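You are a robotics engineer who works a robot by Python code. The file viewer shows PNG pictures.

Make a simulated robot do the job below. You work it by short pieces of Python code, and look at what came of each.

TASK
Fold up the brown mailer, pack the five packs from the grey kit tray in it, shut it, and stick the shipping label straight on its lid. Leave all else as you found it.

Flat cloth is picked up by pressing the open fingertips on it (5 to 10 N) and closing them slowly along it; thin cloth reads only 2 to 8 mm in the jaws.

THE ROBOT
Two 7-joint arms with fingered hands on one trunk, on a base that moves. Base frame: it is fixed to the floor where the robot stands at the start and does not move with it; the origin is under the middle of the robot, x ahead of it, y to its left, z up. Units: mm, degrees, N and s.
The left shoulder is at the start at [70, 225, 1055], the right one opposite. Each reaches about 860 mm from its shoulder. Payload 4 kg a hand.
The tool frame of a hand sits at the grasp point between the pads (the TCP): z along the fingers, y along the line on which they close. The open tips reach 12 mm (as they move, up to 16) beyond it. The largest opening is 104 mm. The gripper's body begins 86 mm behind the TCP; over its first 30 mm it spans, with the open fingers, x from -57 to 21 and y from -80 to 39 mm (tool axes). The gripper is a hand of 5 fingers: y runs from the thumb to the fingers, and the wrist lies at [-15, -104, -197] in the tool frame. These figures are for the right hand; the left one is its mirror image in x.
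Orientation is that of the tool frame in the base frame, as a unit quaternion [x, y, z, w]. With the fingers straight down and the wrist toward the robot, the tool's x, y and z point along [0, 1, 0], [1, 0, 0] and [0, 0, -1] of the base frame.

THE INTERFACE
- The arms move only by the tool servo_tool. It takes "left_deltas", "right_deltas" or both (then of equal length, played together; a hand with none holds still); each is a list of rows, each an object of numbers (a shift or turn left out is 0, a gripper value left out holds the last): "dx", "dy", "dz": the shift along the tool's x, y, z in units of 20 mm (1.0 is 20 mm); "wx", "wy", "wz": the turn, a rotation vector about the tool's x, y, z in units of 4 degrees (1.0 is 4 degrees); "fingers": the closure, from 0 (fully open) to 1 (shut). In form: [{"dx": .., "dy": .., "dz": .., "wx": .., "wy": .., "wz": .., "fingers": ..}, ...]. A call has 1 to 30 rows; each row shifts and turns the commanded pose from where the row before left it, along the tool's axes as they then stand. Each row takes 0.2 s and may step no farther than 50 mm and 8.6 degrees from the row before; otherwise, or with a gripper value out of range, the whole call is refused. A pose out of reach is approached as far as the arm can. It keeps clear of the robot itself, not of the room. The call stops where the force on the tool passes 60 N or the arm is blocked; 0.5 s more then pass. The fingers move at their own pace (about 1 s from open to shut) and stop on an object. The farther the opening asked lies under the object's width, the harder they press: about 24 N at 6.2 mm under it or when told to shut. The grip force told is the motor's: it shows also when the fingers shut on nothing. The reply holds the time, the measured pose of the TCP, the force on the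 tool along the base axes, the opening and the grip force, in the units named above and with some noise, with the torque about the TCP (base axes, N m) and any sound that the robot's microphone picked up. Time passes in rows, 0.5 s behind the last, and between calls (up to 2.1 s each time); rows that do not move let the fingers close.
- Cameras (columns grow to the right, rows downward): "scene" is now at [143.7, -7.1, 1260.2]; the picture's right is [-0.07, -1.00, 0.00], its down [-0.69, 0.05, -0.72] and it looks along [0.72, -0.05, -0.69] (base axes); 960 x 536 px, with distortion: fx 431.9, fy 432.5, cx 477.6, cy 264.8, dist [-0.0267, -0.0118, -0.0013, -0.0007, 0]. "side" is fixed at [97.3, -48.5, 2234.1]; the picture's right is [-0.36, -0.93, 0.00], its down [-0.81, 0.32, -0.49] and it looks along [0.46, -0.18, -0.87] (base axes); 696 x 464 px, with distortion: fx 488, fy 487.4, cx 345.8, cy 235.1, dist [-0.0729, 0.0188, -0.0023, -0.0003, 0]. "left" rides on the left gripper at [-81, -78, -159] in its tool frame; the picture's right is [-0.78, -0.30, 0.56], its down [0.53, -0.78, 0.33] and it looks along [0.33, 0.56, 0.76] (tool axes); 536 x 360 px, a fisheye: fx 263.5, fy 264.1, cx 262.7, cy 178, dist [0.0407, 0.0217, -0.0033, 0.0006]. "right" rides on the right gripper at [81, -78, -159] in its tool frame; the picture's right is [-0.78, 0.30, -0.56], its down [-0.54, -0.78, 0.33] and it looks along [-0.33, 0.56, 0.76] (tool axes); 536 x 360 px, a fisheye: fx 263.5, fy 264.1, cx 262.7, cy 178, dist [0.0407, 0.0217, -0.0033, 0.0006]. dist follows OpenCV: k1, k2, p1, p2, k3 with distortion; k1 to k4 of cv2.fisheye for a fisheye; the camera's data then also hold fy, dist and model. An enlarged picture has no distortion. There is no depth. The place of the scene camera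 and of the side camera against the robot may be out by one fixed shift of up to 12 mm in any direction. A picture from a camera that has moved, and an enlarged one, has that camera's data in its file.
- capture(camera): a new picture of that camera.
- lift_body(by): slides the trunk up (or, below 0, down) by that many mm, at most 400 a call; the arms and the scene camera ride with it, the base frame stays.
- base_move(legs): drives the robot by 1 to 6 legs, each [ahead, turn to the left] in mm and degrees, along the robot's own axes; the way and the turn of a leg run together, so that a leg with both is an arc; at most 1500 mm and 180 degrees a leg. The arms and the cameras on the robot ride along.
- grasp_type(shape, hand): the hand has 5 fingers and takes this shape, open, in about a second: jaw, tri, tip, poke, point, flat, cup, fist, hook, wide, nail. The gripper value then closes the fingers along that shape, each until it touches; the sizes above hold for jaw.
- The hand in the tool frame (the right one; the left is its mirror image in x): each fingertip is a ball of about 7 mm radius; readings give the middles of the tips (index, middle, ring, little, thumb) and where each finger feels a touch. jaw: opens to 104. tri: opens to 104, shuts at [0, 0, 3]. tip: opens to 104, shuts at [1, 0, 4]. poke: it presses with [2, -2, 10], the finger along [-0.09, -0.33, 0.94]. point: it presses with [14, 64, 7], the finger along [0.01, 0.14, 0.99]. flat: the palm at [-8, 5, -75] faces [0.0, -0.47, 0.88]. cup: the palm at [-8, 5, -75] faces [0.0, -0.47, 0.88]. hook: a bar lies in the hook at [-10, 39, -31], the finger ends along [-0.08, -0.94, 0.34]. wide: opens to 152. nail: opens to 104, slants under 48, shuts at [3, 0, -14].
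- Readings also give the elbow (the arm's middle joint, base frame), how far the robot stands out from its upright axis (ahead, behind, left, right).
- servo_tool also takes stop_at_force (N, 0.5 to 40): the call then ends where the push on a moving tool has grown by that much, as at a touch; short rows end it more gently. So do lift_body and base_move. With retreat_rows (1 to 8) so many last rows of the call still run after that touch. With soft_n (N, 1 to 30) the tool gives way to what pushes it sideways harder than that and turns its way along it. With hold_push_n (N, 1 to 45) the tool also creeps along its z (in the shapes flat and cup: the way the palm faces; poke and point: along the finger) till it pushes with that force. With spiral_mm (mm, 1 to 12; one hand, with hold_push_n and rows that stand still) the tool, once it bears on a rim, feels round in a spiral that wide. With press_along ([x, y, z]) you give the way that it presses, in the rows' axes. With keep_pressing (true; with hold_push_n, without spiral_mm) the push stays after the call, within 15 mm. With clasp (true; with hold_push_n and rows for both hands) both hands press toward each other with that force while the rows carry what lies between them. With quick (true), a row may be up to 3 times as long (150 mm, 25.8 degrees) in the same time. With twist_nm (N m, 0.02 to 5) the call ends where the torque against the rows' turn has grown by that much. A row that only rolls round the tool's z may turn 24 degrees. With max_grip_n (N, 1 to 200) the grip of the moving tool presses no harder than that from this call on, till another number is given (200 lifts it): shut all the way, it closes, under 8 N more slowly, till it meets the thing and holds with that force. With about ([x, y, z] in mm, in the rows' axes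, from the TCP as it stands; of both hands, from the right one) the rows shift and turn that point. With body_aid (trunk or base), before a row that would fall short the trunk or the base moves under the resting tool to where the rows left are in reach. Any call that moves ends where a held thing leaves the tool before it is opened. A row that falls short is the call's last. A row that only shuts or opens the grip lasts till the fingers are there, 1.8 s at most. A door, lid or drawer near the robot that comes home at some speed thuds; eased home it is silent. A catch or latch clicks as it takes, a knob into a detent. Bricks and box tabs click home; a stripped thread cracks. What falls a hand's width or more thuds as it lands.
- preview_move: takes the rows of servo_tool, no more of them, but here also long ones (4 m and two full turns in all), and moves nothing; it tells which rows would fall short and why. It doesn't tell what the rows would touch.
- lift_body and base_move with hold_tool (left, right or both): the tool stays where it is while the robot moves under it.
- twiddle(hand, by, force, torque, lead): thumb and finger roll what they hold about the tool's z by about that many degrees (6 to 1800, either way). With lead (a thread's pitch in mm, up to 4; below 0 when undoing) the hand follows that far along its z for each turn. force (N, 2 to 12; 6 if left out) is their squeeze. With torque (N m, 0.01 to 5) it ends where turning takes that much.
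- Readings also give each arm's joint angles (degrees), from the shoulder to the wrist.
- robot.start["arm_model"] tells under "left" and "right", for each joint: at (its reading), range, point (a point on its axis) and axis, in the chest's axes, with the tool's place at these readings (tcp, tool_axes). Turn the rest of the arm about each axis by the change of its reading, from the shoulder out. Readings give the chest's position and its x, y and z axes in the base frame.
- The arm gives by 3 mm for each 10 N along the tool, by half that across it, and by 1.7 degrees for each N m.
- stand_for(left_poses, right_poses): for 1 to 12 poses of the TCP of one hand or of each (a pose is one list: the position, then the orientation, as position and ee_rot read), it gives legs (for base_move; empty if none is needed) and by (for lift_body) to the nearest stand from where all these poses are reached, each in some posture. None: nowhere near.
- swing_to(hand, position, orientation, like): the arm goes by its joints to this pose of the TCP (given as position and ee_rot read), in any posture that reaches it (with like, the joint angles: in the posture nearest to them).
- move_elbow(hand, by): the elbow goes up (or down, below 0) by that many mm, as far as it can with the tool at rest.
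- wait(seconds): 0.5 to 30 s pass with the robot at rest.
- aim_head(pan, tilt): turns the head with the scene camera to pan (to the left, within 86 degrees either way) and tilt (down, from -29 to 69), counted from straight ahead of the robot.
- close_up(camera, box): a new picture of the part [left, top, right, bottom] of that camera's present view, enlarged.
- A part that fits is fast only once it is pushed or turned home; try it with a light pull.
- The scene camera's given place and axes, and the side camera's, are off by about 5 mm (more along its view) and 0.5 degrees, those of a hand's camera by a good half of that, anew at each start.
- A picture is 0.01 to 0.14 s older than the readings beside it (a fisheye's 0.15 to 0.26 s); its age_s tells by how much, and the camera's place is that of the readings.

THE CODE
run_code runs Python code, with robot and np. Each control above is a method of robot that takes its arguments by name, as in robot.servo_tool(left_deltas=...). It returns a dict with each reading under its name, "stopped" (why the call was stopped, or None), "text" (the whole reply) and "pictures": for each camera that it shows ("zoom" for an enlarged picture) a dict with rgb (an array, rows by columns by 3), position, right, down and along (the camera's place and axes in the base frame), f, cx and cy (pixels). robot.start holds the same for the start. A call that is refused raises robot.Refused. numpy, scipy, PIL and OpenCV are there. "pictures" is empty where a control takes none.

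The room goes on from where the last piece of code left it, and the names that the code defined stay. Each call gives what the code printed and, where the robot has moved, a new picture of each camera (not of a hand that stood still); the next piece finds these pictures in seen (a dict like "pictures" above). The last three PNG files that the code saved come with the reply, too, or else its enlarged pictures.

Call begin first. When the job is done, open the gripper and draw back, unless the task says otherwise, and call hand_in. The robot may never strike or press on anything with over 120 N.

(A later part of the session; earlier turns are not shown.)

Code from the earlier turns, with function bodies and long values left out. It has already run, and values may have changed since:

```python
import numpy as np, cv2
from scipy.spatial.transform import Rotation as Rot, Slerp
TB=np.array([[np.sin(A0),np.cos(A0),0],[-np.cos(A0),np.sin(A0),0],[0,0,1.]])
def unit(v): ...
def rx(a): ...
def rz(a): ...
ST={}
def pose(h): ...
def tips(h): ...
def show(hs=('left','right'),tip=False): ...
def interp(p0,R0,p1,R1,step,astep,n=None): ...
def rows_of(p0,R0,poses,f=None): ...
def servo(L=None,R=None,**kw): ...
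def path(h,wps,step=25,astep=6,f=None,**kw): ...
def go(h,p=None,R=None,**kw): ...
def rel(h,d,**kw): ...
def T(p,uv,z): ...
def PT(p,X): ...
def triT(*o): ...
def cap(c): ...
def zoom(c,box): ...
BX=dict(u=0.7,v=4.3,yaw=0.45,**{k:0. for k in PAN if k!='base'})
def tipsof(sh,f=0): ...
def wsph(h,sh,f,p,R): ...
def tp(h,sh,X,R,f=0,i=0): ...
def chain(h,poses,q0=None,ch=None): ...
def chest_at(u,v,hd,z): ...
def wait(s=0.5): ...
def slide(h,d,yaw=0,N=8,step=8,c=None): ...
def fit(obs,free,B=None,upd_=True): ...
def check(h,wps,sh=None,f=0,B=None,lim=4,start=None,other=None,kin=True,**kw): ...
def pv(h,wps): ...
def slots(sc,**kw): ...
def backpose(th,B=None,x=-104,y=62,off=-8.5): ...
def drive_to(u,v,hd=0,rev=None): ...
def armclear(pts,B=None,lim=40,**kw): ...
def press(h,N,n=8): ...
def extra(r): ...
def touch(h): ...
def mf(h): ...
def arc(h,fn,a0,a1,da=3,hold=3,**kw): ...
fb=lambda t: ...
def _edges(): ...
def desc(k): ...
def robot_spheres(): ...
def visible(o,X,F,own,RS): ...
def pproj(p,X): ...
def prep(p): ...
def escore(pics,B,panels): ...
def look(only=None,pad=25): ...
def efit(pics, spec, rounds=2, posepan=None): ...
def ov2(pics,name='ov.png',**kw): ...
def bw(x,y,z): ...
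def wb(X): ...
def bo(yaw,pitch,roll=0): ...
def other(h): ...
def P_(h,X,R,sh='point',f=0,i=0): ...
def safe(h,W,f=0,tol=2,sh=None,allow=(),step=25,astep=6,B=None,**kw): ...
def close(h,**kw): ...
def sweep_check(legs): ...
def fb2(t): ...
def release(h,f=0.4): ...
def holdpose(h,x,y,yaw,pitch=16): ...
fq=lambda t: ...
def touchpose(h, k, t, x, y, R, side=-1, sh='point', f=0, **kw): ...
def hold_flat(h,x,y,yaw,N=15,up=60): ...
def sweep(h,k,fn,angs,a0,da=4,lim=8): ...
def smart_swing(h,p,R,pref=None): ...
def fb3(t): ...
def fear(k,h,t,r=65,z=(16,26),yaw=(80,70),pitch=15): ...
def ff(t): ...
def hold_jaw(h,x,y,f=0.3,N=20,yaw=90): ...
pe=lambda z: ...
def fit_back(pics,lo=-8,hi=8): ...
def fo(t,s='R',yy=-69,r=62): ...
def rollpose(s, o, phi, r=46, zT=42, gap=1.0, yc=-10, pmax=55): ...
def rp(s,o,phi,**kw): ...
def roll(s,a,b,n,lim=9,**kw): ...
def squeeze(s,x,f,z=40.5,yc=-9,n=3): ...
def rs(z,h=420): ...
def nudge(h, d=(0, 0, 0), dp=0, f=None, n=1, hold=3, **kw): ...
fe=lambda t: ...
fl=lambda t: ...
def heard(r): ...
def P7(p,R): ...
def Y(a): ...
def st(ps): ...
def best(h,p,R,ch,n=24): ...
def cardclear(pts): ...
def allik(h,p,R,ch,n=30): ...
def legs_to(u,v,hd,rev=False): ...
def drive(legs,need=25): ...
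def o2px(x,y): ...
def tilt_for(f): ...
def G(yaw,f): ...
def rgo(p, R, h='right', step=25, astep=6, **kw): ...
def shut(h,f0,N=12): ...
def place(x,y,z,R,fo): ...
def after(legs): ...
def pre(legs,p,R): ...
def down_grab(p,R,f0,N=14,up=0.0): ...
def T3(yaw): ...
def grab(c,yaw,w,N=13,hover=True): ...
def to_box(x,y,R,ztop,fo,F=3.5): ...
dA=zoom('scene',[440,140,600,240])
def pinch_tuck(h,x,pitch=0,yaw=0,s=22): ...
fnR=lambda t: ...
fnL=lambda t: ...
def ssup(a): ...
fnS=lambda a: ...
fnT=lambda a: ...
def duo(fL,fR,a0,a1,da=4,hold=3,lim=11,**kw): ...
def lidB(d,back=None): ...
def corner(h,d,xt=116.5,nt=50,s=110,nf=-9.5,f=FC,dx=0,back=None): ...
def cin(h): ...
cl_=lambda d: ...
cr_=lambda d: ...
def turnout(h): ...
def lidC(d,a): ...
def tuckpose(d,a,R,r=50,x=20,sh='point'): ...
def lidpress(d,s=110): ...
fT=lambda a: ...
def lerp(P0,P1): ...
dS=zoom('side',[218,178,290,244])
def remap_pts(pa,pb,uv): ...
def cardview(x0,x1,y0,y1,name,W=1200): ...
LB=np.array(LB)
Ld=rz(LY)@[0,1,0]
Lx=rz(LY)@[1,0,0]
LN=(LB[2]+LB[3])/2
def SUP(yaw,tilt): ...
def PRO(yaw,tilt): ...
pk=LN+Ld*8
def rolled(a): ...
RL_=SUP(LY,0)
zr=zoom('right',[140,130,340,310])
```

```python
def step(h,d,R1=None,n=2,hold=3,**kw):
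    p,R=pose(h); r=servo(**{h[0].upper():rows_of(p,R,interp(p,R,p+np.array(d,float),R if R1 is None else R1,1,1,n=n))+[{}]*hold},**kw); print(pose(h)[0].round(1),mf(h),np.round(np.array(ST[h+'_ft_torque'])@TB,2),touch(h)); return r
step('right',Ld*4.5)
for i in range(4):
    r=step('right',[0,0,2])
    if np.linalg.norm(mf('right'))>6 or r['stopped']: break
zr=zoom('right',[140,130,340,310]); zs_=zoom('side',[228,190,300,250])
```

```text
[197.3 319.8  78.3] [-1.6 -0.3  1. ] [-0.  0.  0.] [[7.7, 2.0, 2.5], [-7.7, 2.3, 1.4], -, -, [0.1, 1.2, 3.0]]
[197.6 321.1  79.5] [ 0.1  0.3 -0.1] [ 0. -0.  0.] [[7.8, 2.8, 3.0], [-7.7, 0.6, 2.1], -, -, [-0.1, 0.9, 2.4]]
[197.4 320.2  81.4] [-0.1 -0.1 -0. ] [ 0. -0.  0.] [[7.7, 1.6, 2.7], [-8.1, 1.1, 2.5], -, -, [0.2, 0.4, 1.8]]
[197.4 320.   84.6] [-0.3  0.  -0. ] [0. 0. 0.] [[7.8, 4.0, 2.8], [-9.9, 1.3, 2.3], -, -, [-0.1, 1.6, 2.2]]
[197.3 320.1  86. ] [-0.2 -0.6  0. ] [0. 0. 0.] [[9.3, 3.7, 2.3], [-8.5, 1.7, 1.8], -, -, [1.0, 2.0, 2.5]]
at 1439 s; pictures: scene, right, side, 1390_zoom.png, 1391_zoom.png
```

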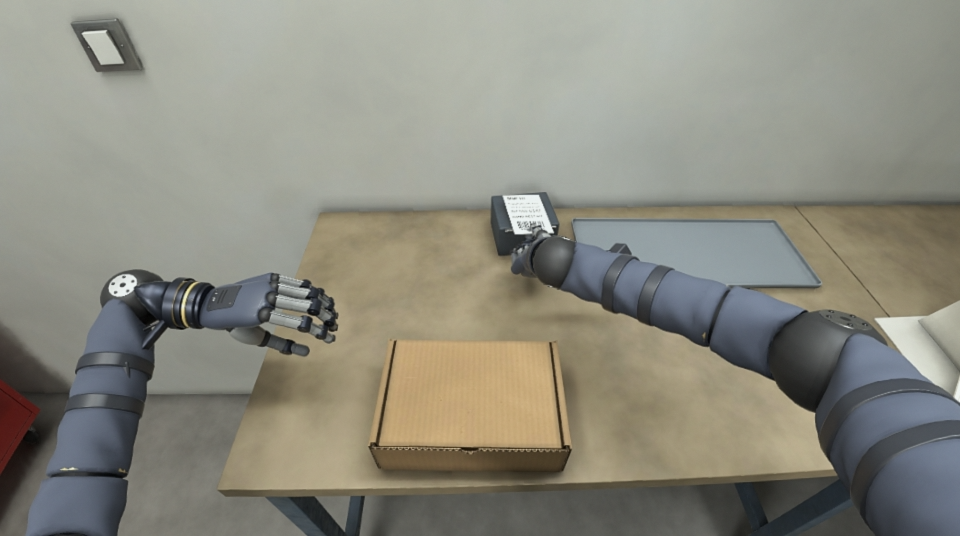

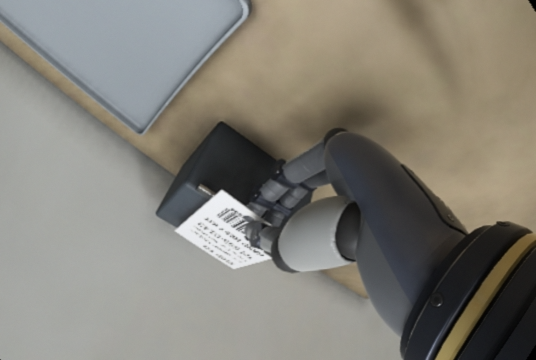

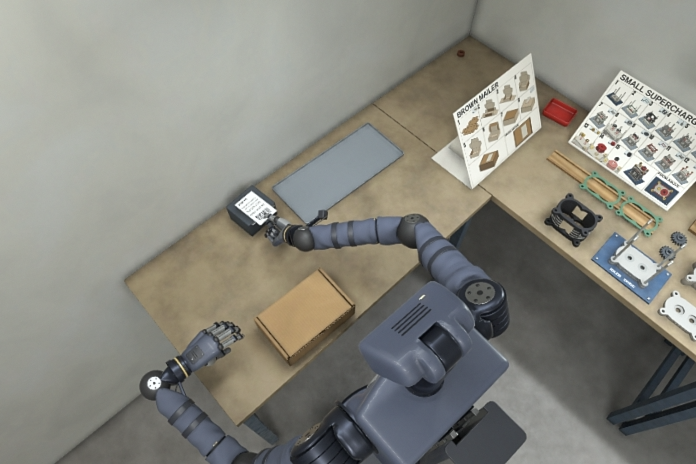

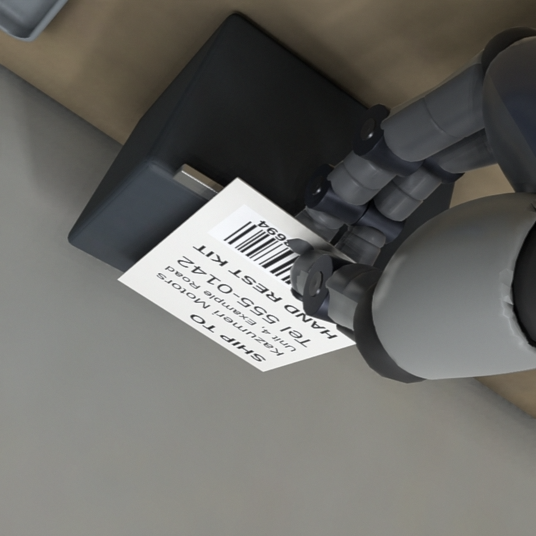

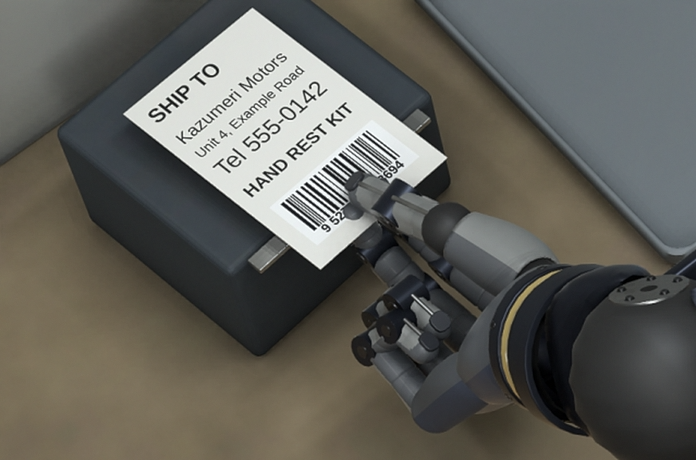

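```python
servo(R=[{'fingers':1.0},{}],max_grip_n=7)
R=pose('right')[1]
path('right',[(pose('right')[0]+[0,-5,25],R),(np.array([240,230,150.]),R)],step=12); show('right'); print(touch('right'))
sc=cap('scene'); c=PT(sc,(pose('right')[0]+Ld*45)[None])[0]; h1=zoom('scene',[c[0]-70,c[1]-45,c[0]+70,c[1]+45])
sd=cap('side'); c=PT(sd,(pose('right')[0]+Ld*45)[None])[0]; h2=zoom('side',[c[0]-45,c[1]-35,c[0]+45,c[1]+35]); h3=zoom('right',[140,130,340,310])
```

```text
R p [240.2 228.3 149.3] z [-10 100  -1] y [   0   -1 -100] F [-0.1 -0.4  0. ] open 2.1 grip 7.1 tri q [  64   39  -84  100   19  -58 -108] elb [ 499 -139  296]
[[8.9, 1.6, 3.3], [-7.9, 1.2, 2.6], -, -, [-0.4, 0.7, 2.6]]
at 1442 s; pictures: scene, right, side, 1396_zoom.png, 1398_zoom.png, 1399_zoom.png
```

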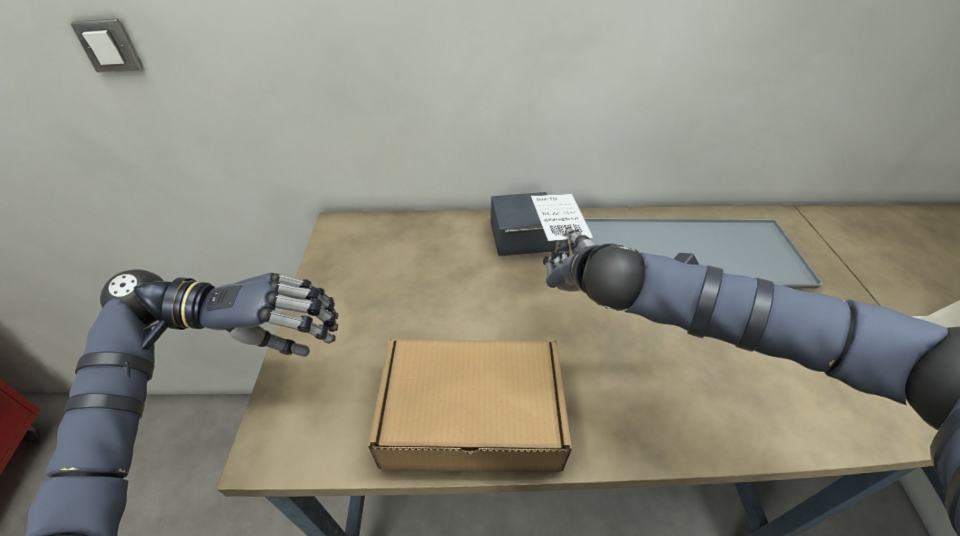

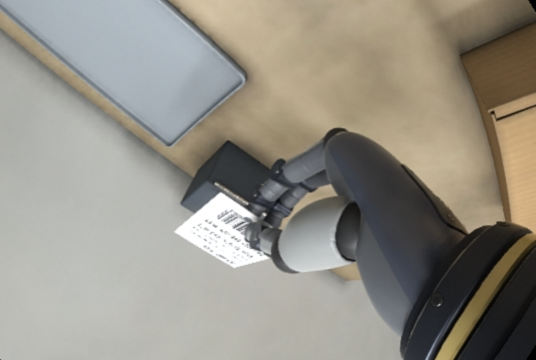

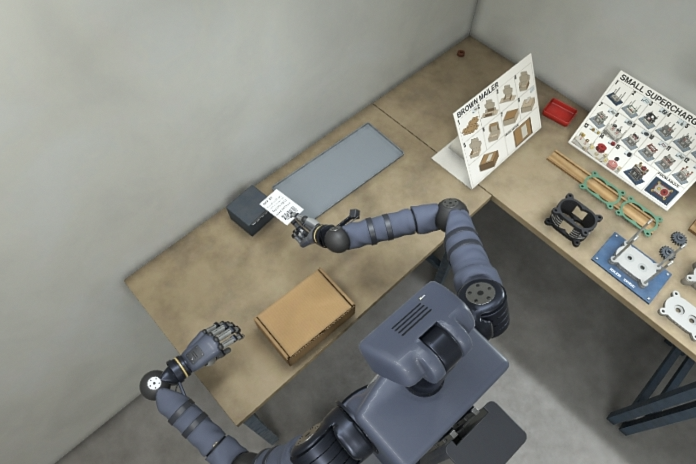

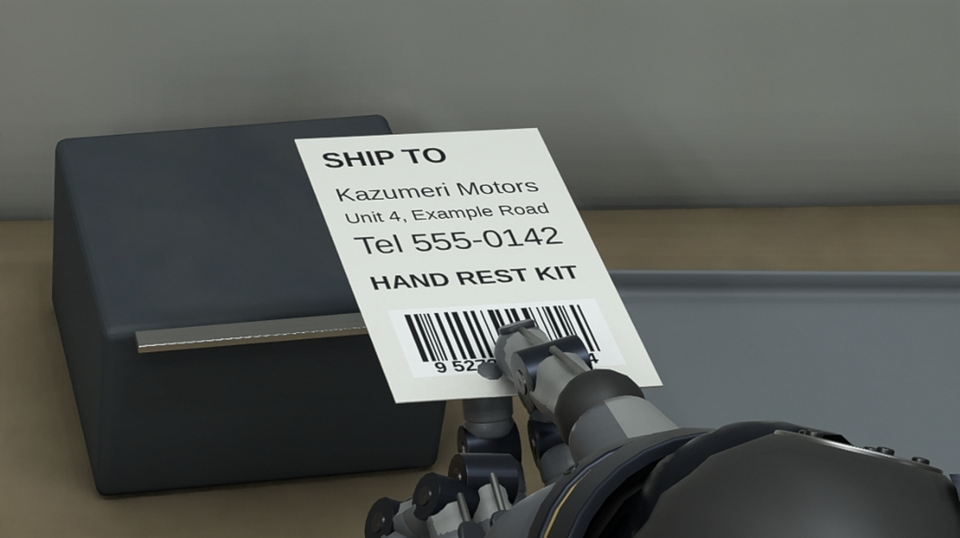

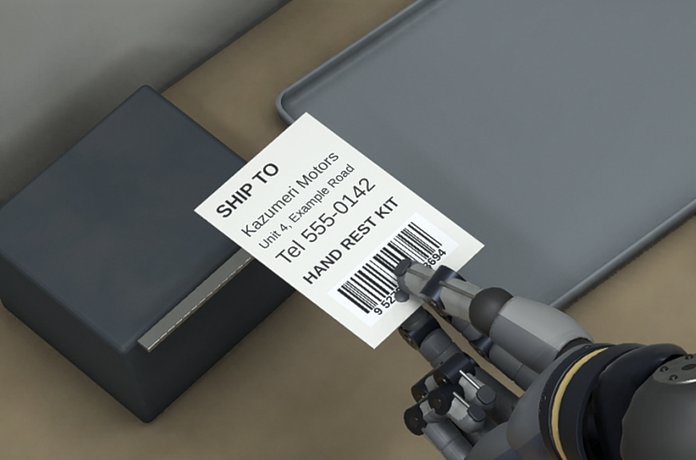

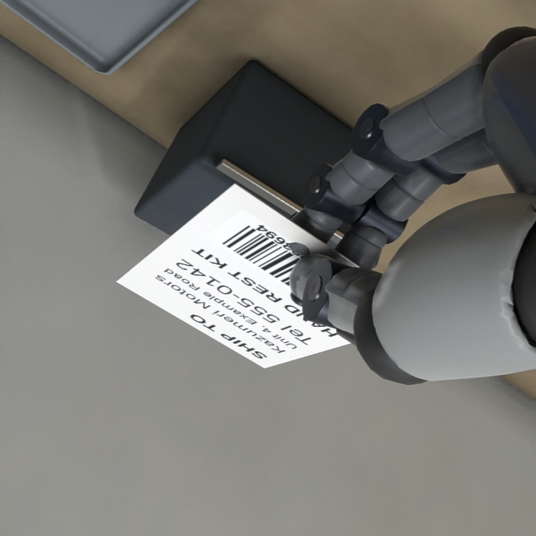

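```python
from scipy.optimize import least_squares
LC=np.array([[-38.1,57,0],[38.1,57,0],[38.1,-57,0],[-38.1,-57,0]])
def fitlabel(obs,x0):
    def corners(x): return x[:3]+LC@Rot.from_euler('xyz',x[3:],degrees=True).as_matrix().T
    def res(x):
        C=corners(x); return np.concatenate([(pproj(p,C[[i for i in range(4) if uv[i] is not None]])-np.array([q for q in uv if q is not None])).ravel()*w for p,uv,w in obs])
    s=least_squares(res,np.array(x0,float)); print('fit',s.x.round(1),'rms %.1f'%np.sqrt(np.mean(s.fun**2))); return s.x,corners(s.x)
p,R=pose('right')
x,C=fitlabel([(h1,[(294,139),(537,128),(663,385),(394,402)],1),(h2,[(194,210),(307,112),(485,245),(374,349)],1),(h3,[(267,368),(116,283),(234,183),None],0.6)],np.r_[p+Ld*47,0,0,6])
LT=(C-p)@R; print(LT.round(1))
RLab=R.T@Rot.from_euler('xyz',x[3:],degrees=True).as_matrix(); cLab=R.T@(x[:3]-p)
path('right',[(np.array([200,130,200.]),SUP(2,15))],step=15,astep=4)
drive([[-100,0]]); show()
pics=look(); efit(pics,{'pose':3}); ov2(pics)
```

```text
fit [233.3 276.9 152.2   2.9   3.4   7.8] rms 1.2
[[-42.1  -8.8 104.5]
 [ 33.9  -4.2 107.4]
 [ 37.9   2.3  -6.3]
 [-38.1  -2.3  -9.3]]
sweep (80, 'oL')
robot [  70.7 -539.8   -1.8]
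L p [-133.5  -54.8  132.3] z [ 69   3 -73] y [73 -7 68] F [ 0.5  0.1 -0.1] open 49.6 grip 0.0 jaw q [ 19  28   5  83 108 -99 -81] elb [-304 -345  146]
R p [199.6  31.5 200.2] z [ -4  97 -26] y [  1 -26 -97] F [ 1.   0.8 -0.1] open 2.3 grip 7.1 tri q [  71   37  -80  118   39  -85 -105] elb [ 490 -221  327]
{'u': 75.0, 'v': -4.8, 'yaw': -2.2, 'back': 90.5, 'front': 88.5, 'eBL': 90.0, 'eBR': 90.0, 'eFR': 90.0, 'eFL': 90.0, 'lid': 91.0, 'dL': 88.0, 'dR': 88.0, 'tuck': 87.0, 'oL': 90.0, 'sL': 90.0, 'iL': 90.0, 'oR': 88.5, 'sR': 90.0, 'iR': 90.0}
at 1446 s; pictures: scene, right, left, side, ov.png
```

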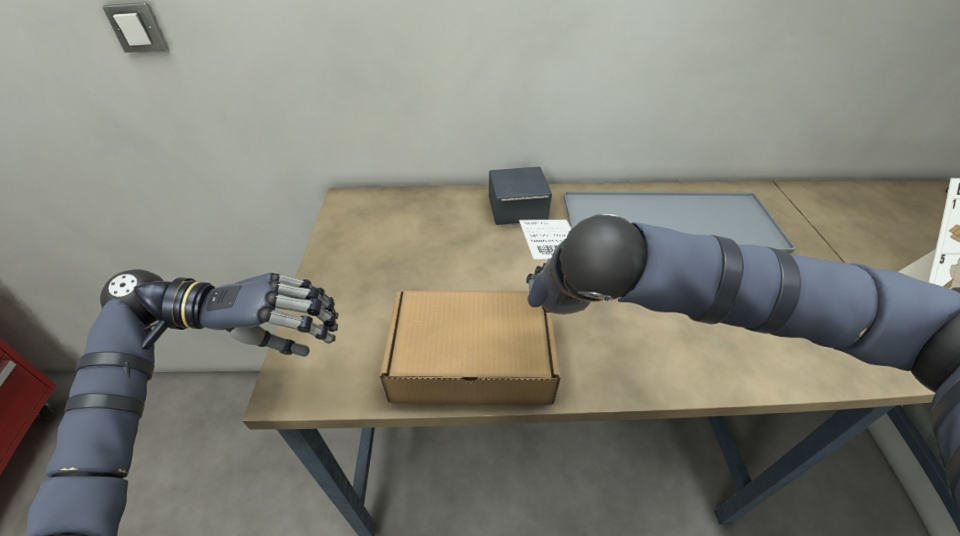

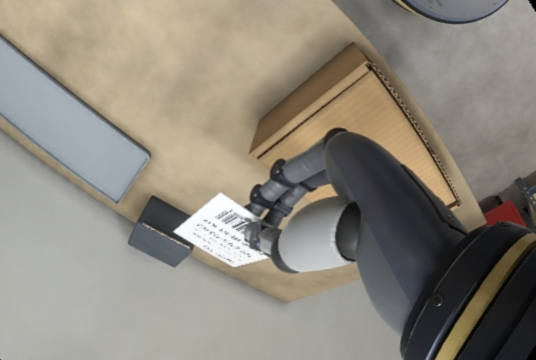

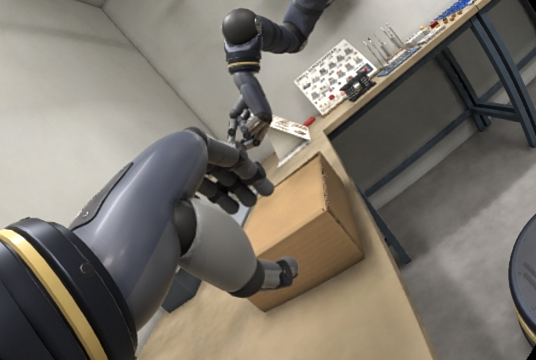

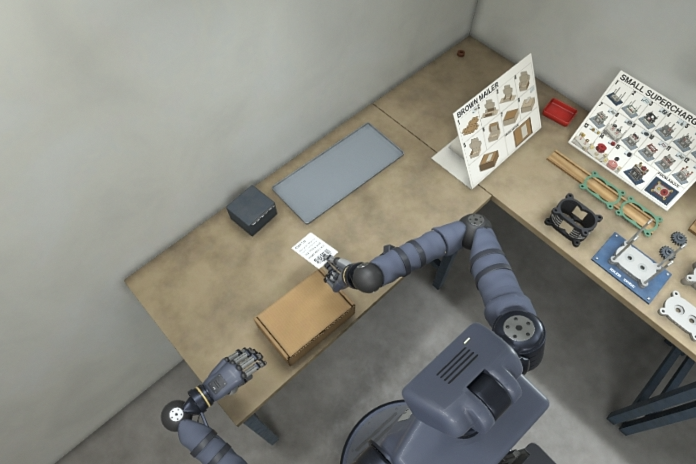

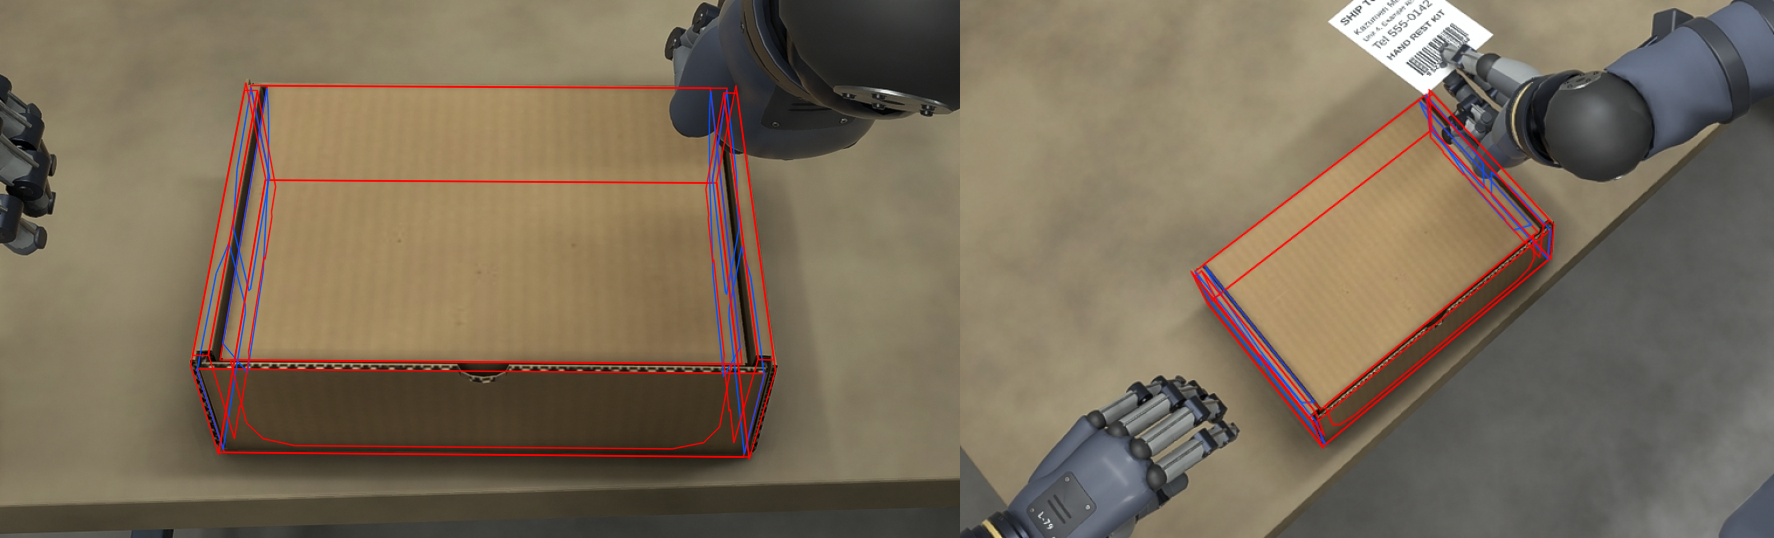

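```python
ZL=79.9
def labpose(tau,h=0,x=20,y=57.5,yaw=0):
    Rl=rz(BX['yaw']+yaw)@rx(-tau); c=bw(x,y,ZL+h)-Rl@[0,57,0]; Rh=Rl@RLab.T; return c-Rh@cLab,Rh
W=[labpose(25,45),labpose(30,15)]
safe('right',W,sh='jaw',f=1.0,step=12,astep=3); show('right')
def labviews():
    p,R=pose('right'); c0=p+R@cLab; out=[]
    for cam,hw,hh in (('side',45,32),('left',60,45),('scene',80,50)):
        im=cap(cam); c=PT(im,c0[None])[0]; H_,W_=im['rgb'].shape[:2]
        c=np.clip(c,[hw,hh],[W_-hw,H_-hh]); out.append(zoom(cam,[c[0]-hw,c[1]-hh,c[0]+hw,c[1]+hh]))
    return out
V_=labviews(); p,R=pose('right')
for v_ in V_: print(pproj(v_,p+LT@R.T).round().tolist())
```

```text
check right 17 {} ik err 0 margin 10
  preview: every row is in reach
R p [ 95.7 -41.6 147.9] z [  7  83 -55] y [  4 -55 -83] F [ 0.3  0.3 -0.6] open 3.2 grip 7.3 tri q [  71   14  -84  108   52 -101  -92] elb [ 373 -172  312]
[[207.0, 226.0], [354.0, 113.0], [502.0, 233.0], [348.0, 356.0]]
[[206.0, 447.0], [246.0, 358.0], [332.0, 107.0], [304.0, 158.0]]
[[351.0, 201.0], [609.0, 203.0], [634.0, 352.0], [326.0, 350.0]]
at 1450 s; pictures: scene, right, side, 1411_zoom.png, 1413_zoom.png, 1415_zoom.png
```

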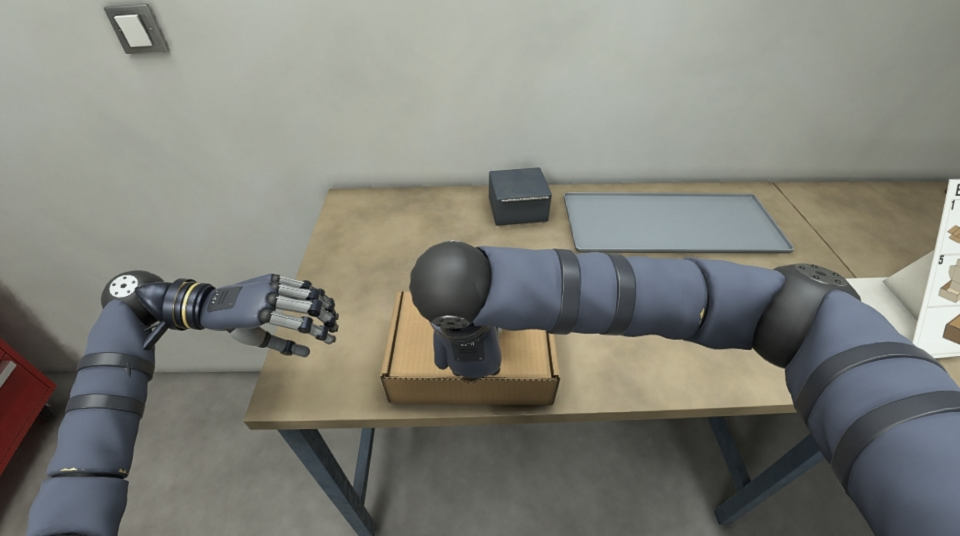

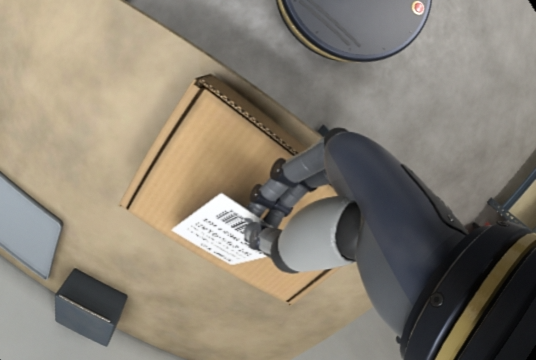

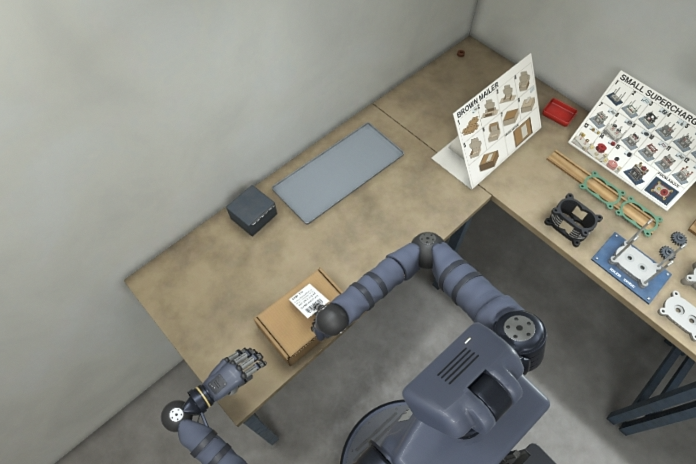

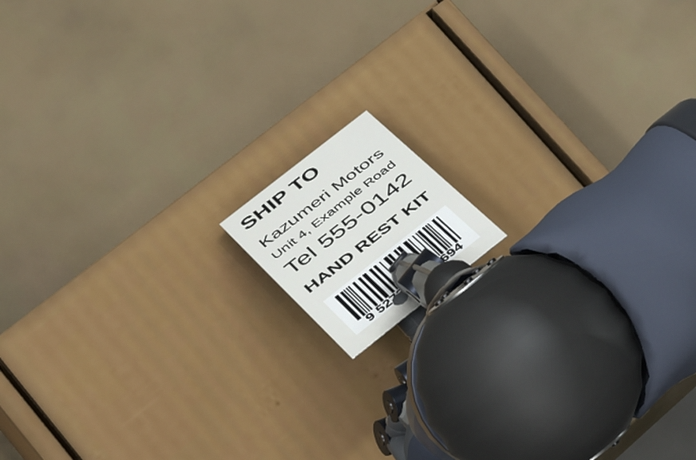

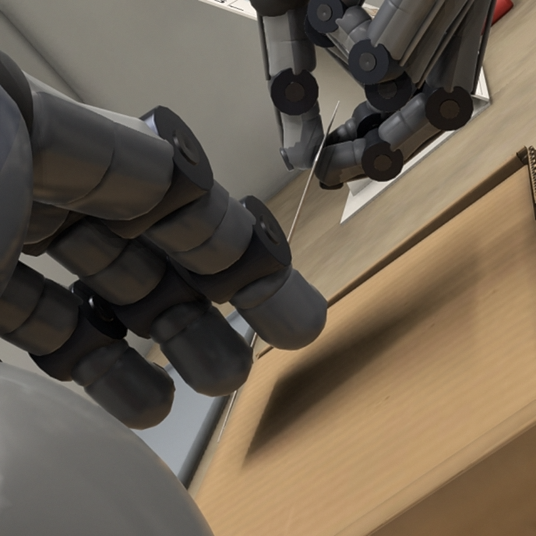

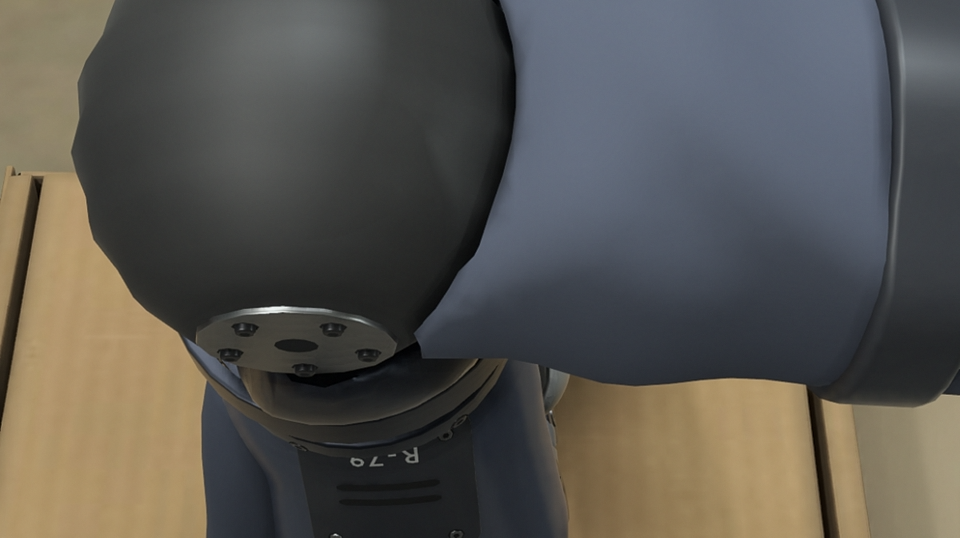

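```python
h3=zoom('right',[140,130,340,310])
def whitecorners(pic,guess):
    # refine the label's corners from its white area: fit the four edges near the guess
    g=cv2.cvtColor(pic['rgb'],cv2.COLOR_RGB2LAB).astype(np.float32); s=cv2.GaussianBlur(g[...,0]-1.5*np.abs(g[...,2]-128),(0,0),0.8); lines=[]; guess=np.array(guess,float); cen=guess.mean(0)
    for i in range(4):
        a,b=guess[i],guess[(i+1)%4]; t=unit(b-a); n=np.array([t[1],-t[0]]); n*=np.sign(n@((a+b)/2-cen)); pts=[]
        for f in np.linspace(.06,.94,60):
            o=np.arange(-7,7.01,.25); P=a+(b-a)*f+np.outer(o,n); v=cv2.remap(s,P[:,0].astype(np.float32)[None],P[:,1].astype(np.float32)[None],cv2.INTER_LINEAR)[0]; d=-np.gradient(v); k=d.argmax()
            if d[k]>2.5 and v[:4].mean()>170 and 2<k<len(o)-3: w=np.maximum(d[max(0,k-5):k+6],0); pts.append((P[max(0,k-5):k+6]*w[:,None]).sum(0)/w.sum())
        lines.append(cv2.fitLine(np.float32(pts),cv2.DIST_HUBER,0,.01,.01).ravel() if len(pts)>8 else None)
    out=[]
    for i in range(4):
        l1,l2=lines[i-1],lines[i]
        if l1 is None or l2 is None: out.append(None); continue
        t=np.linalg.solve(np.c_[l1[:2],-l2[:2]],l2[2:]-l1[2:]); out.append(tuple((l1[2:]+t[0]*l1[:2]).round(1).tolist()))
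    return out
cs_=whitecorners(V_[0],[(219,224),(365,110),(507,235),(352,359)]); print(cs_)
print(whitecorners(h3,[(262,360),(110,277),(234,183),(400,300)]))
```

```text
[(218.5, 223.6999969482422), (365.8999938964844, 109.69999694824219), (507.0, 235.0), (352.29998779296875, 358.79998779296875)]
[(257.3999938964844, 360.79998779296875), (107.4000015258789, 277.20001220703125), (235.5, 184.60000610351562), (434.79998779296875, 315.79998779296875)]
at 1450 s; pictures: 1417_zoom.png
```

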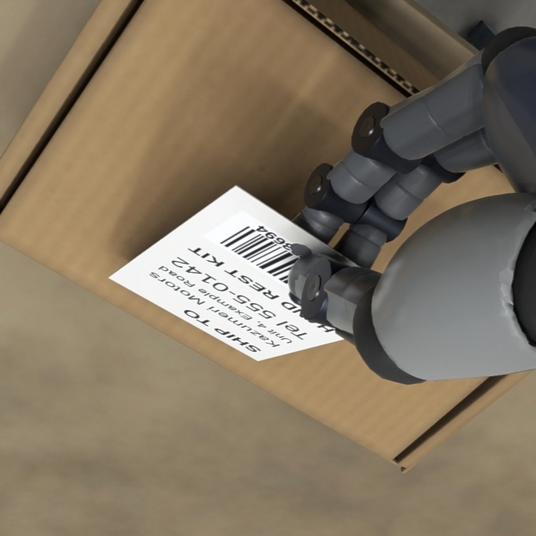

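```python
cr_=whitecorners(h3,[(257,361),(107,277),(235,185),(434,315)]); cr_[3]=None
p,R=pose('right')
x,C=fitlabel([(V_[0],cs_,1),(h3,cr_,0.7),(V_[1],[(218,441),None,(339,101),None],0.4)],np.r_[p+R@cLab,-30,0,-2])
print(wb(C).round(1)); print(((C-p)@R).round(1))
x2,C2=fitlabel([(V_[0],cs_,1),(V_[1],[(218,441),None,(339,101),None],0.6)],x); print(wb(C2).round(1))
# box edges in the same side picture
print(wb(T(V_[0],(427,12),80.4)).round(1),wb(T(V_[0],(2,336),80.4)).round(1))
```

```text
fit [100.4  -0.  122.5 -29.6  -3.   -2.9] rms 1.7
[[-10.7  55.8  92.4]
 [ 65.4  54.8  96.3]
 [ 61.2 -44.3 152.6]
 [-14.9 -43.3 148.6]]
[[-37.1  -5.8 105.7]
 [ 39.1  -3.9 106. ]
 [ 39.4   3.   -7.8]
 [-36.8   1.1  -8.1]]
fit [ 99.8  -0.8 122.9 -29.9  -2.5  -3.1] rms 0.8
[[-11.5  54.9  92.9]
 [ 64.7  53.7  96.2]
 [ 60.7 -45.1 152.9]
 [-15.5 -43.9 149.6]]
[115.8  78.   80.4] [-105.3   78.5   80.4]
at 1450 s; pictures: none, as the robot has not moved
```

```python
def setlab(x):
    global RLab,cLab,LT
    p,R=pose('right'); Rl=Rot.from_euler('xyz',x[3:],degrees=True).as_matrix(); RLab=R.T@Rl; cLab=R.T@(x[:3]-p); LT=cLab+LC@RLab.T
setlab((x+x2)/2)
go('right',*labpose(30,7),step=3,astep=1); wait(0.5)
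def measlab(show_=True):
    p,R=pose('right'); C=p+LT@R.T; sd=cap('side'); c=PT(sd,C.mean(0)[None])[0]; a=zoom('side',[c[0]-45,c[1]-32,c[0]+45,c[1]+32]); b=zoom('right',[140,130,340,310])
    ca=pproj(a,C); cb=pproj(b,C)
    for _ in range(2):
        ca_=whitecorners(a,ca); ca=[g if q is None else q for g,q in zip(ca,ca_)]; cb_=whitecorners(b,cb); cb=[g if q is None else q for g,q in zip(cb,cb_)]
    cb_[3]=None; print(ca_,cb_)
    Rl=R@RLab; x,C=fitlabel([(a,ca_,1),(b,cb_,0.5)],np.r_[p+R@cLab,Rot.from_matrix(Rl).as_euler('xyz',degrees=True)]); Cb=wb(C); print(Cb.round(1).tolist())
    e=Cb[1]-Cb[0]; l=Cb[0]-Cb[3]; print('far edge yaw %.2f long yaw %.2f'%(np.degrees(np.arctan2(e[1],e[0])),np.degrees(np.arctan2(-l[0],l[1]))))
    return x
x=measlab(); show('right'); zl=zoom('left',[220,120,340,240])
```

```text
[(207.3000030517578, 234.39999389648438), (353.6000061035156, 122.0), (499.0, 236.0), (349.3999938964844, 360.70001220703125)] [(257.3999938964844, 360.79998779296875), (107.19999694824219, 277.1000061035156), (235.5, 184.8000030517578), None]
fit [ 95.2   4.8 114.8 -30.3  -0.2  -1.6] rms 1.8
[[-18.6, 59.2, 85.9], [57.5, 60.0, 86.2], [58.3, -38.4, 143.7], [-17.9, -39.2, 143.3]]
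far edge yaw 0.60 long yaw 0.46
R p [ 92.9 -37.9 142.4] z [  3  83 -55] y [  1 -55 -83] F [-0.3 -0.4 -0.5] open 2.8 grip 7.4 tri q [ 70  16 -83 108  52 -98 -94] elb [ 378 -175  306]
at 1451 s; pictures: scene, right, side, 1421_zoom.png, 1422_zoom.png, 1423_zoom.png
```

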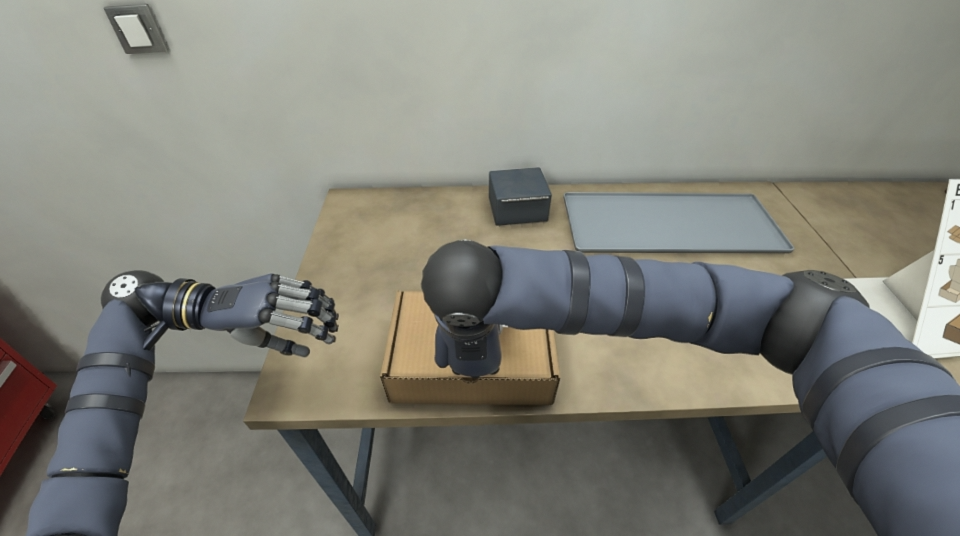

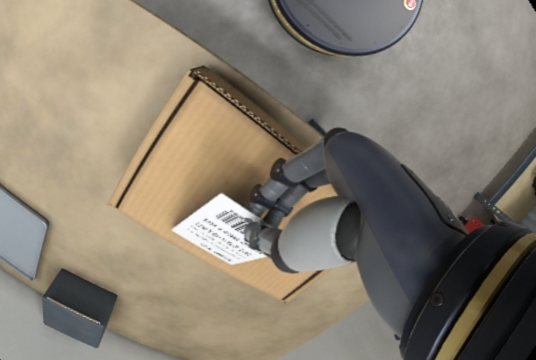

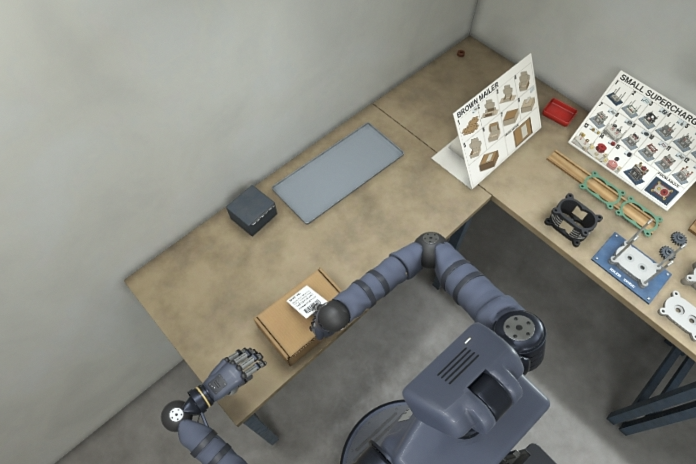

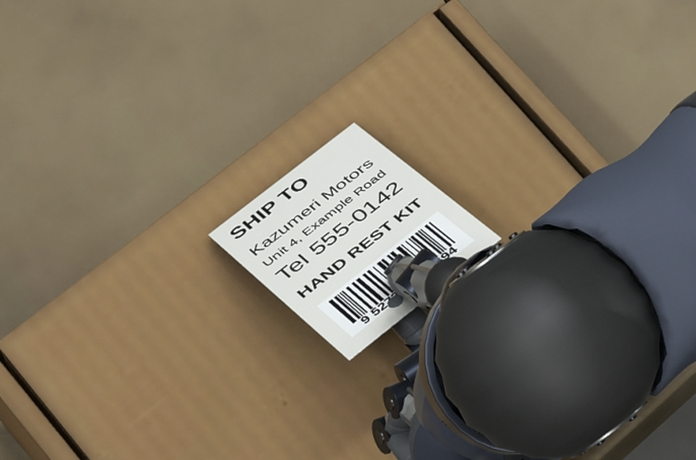

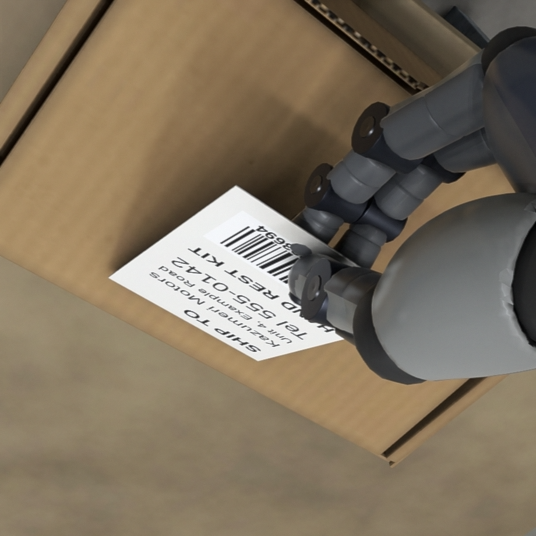

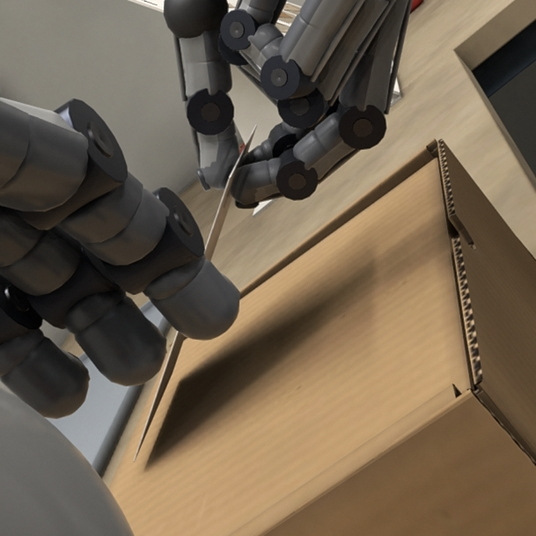

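```python
setlab(x)
P_t=labpose(30,0.0,y=57.5)
go('right',*labpose(30,3,y=57.5),step=2,astep=1); 
Rh=P_t[1]; pin=np.array([0,1.0,2.5]); far=bw(20,57.5,ZL); Lp=np.linalg.norm(P_t[0]+Rh@pin-far); off=(P_t[0]+Rh@pin-far)@rz(BX['yaw']); t0=np.degrees(np.arctan2(off[2],-off[1])); print(Lp,off,t0)
def lower(t):
    Lr=np.hypot(off[1],off[2]); P=far+rz(BX['yaw'])@[off[0],-Lr*np.cos(np.radians(t)),Lr*np.sin(np.radians(t))]; return P-Rh@pin,Rh
go('right',*P_t,step=1); wait(0.5); print(mf('right'))
duo(None,lower,t0,26,da=0.8,lim=5)
x=measlab(); zl=zoom('left',[220,120,340,240])
```

```text
105.51026985420614 [ -1.  -90.8  53.7] 30.618795614866208
[ 0.1  0.3 -0.1]
26 L [0.9 0.3 0.1] R [ 0.3  0.  -0.2] err [[-0.6, -0.7, -0.4]]
[(219.0, 230.89999389648438), (350.29998779296875, 104.69999694824219), (501.70001220703125, 241.6999969482422), (347.8999938964844, 360.20001220703125)] [(261.20001220703125, 353.8999938964844), (122.5, 275.6000061035156), (237.60000610351562, 181.6999969482422), None]
fit [ 95.4  -3.4 100.4 -28.8  -3.   -1.6] rms 4.0
[[-16.7, 51.8, 71.1], [59.3, 52.5, 75.0], [57.4, -47.4, 129.8], [-18.7, -48.1, 125.8]]
far edge yaw 0.53 long yaw -1.09
at 1456 s; pictures: scene, right, side, 1430_zoom.png, 1431_zoom.png, 1432_zoom.png
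```

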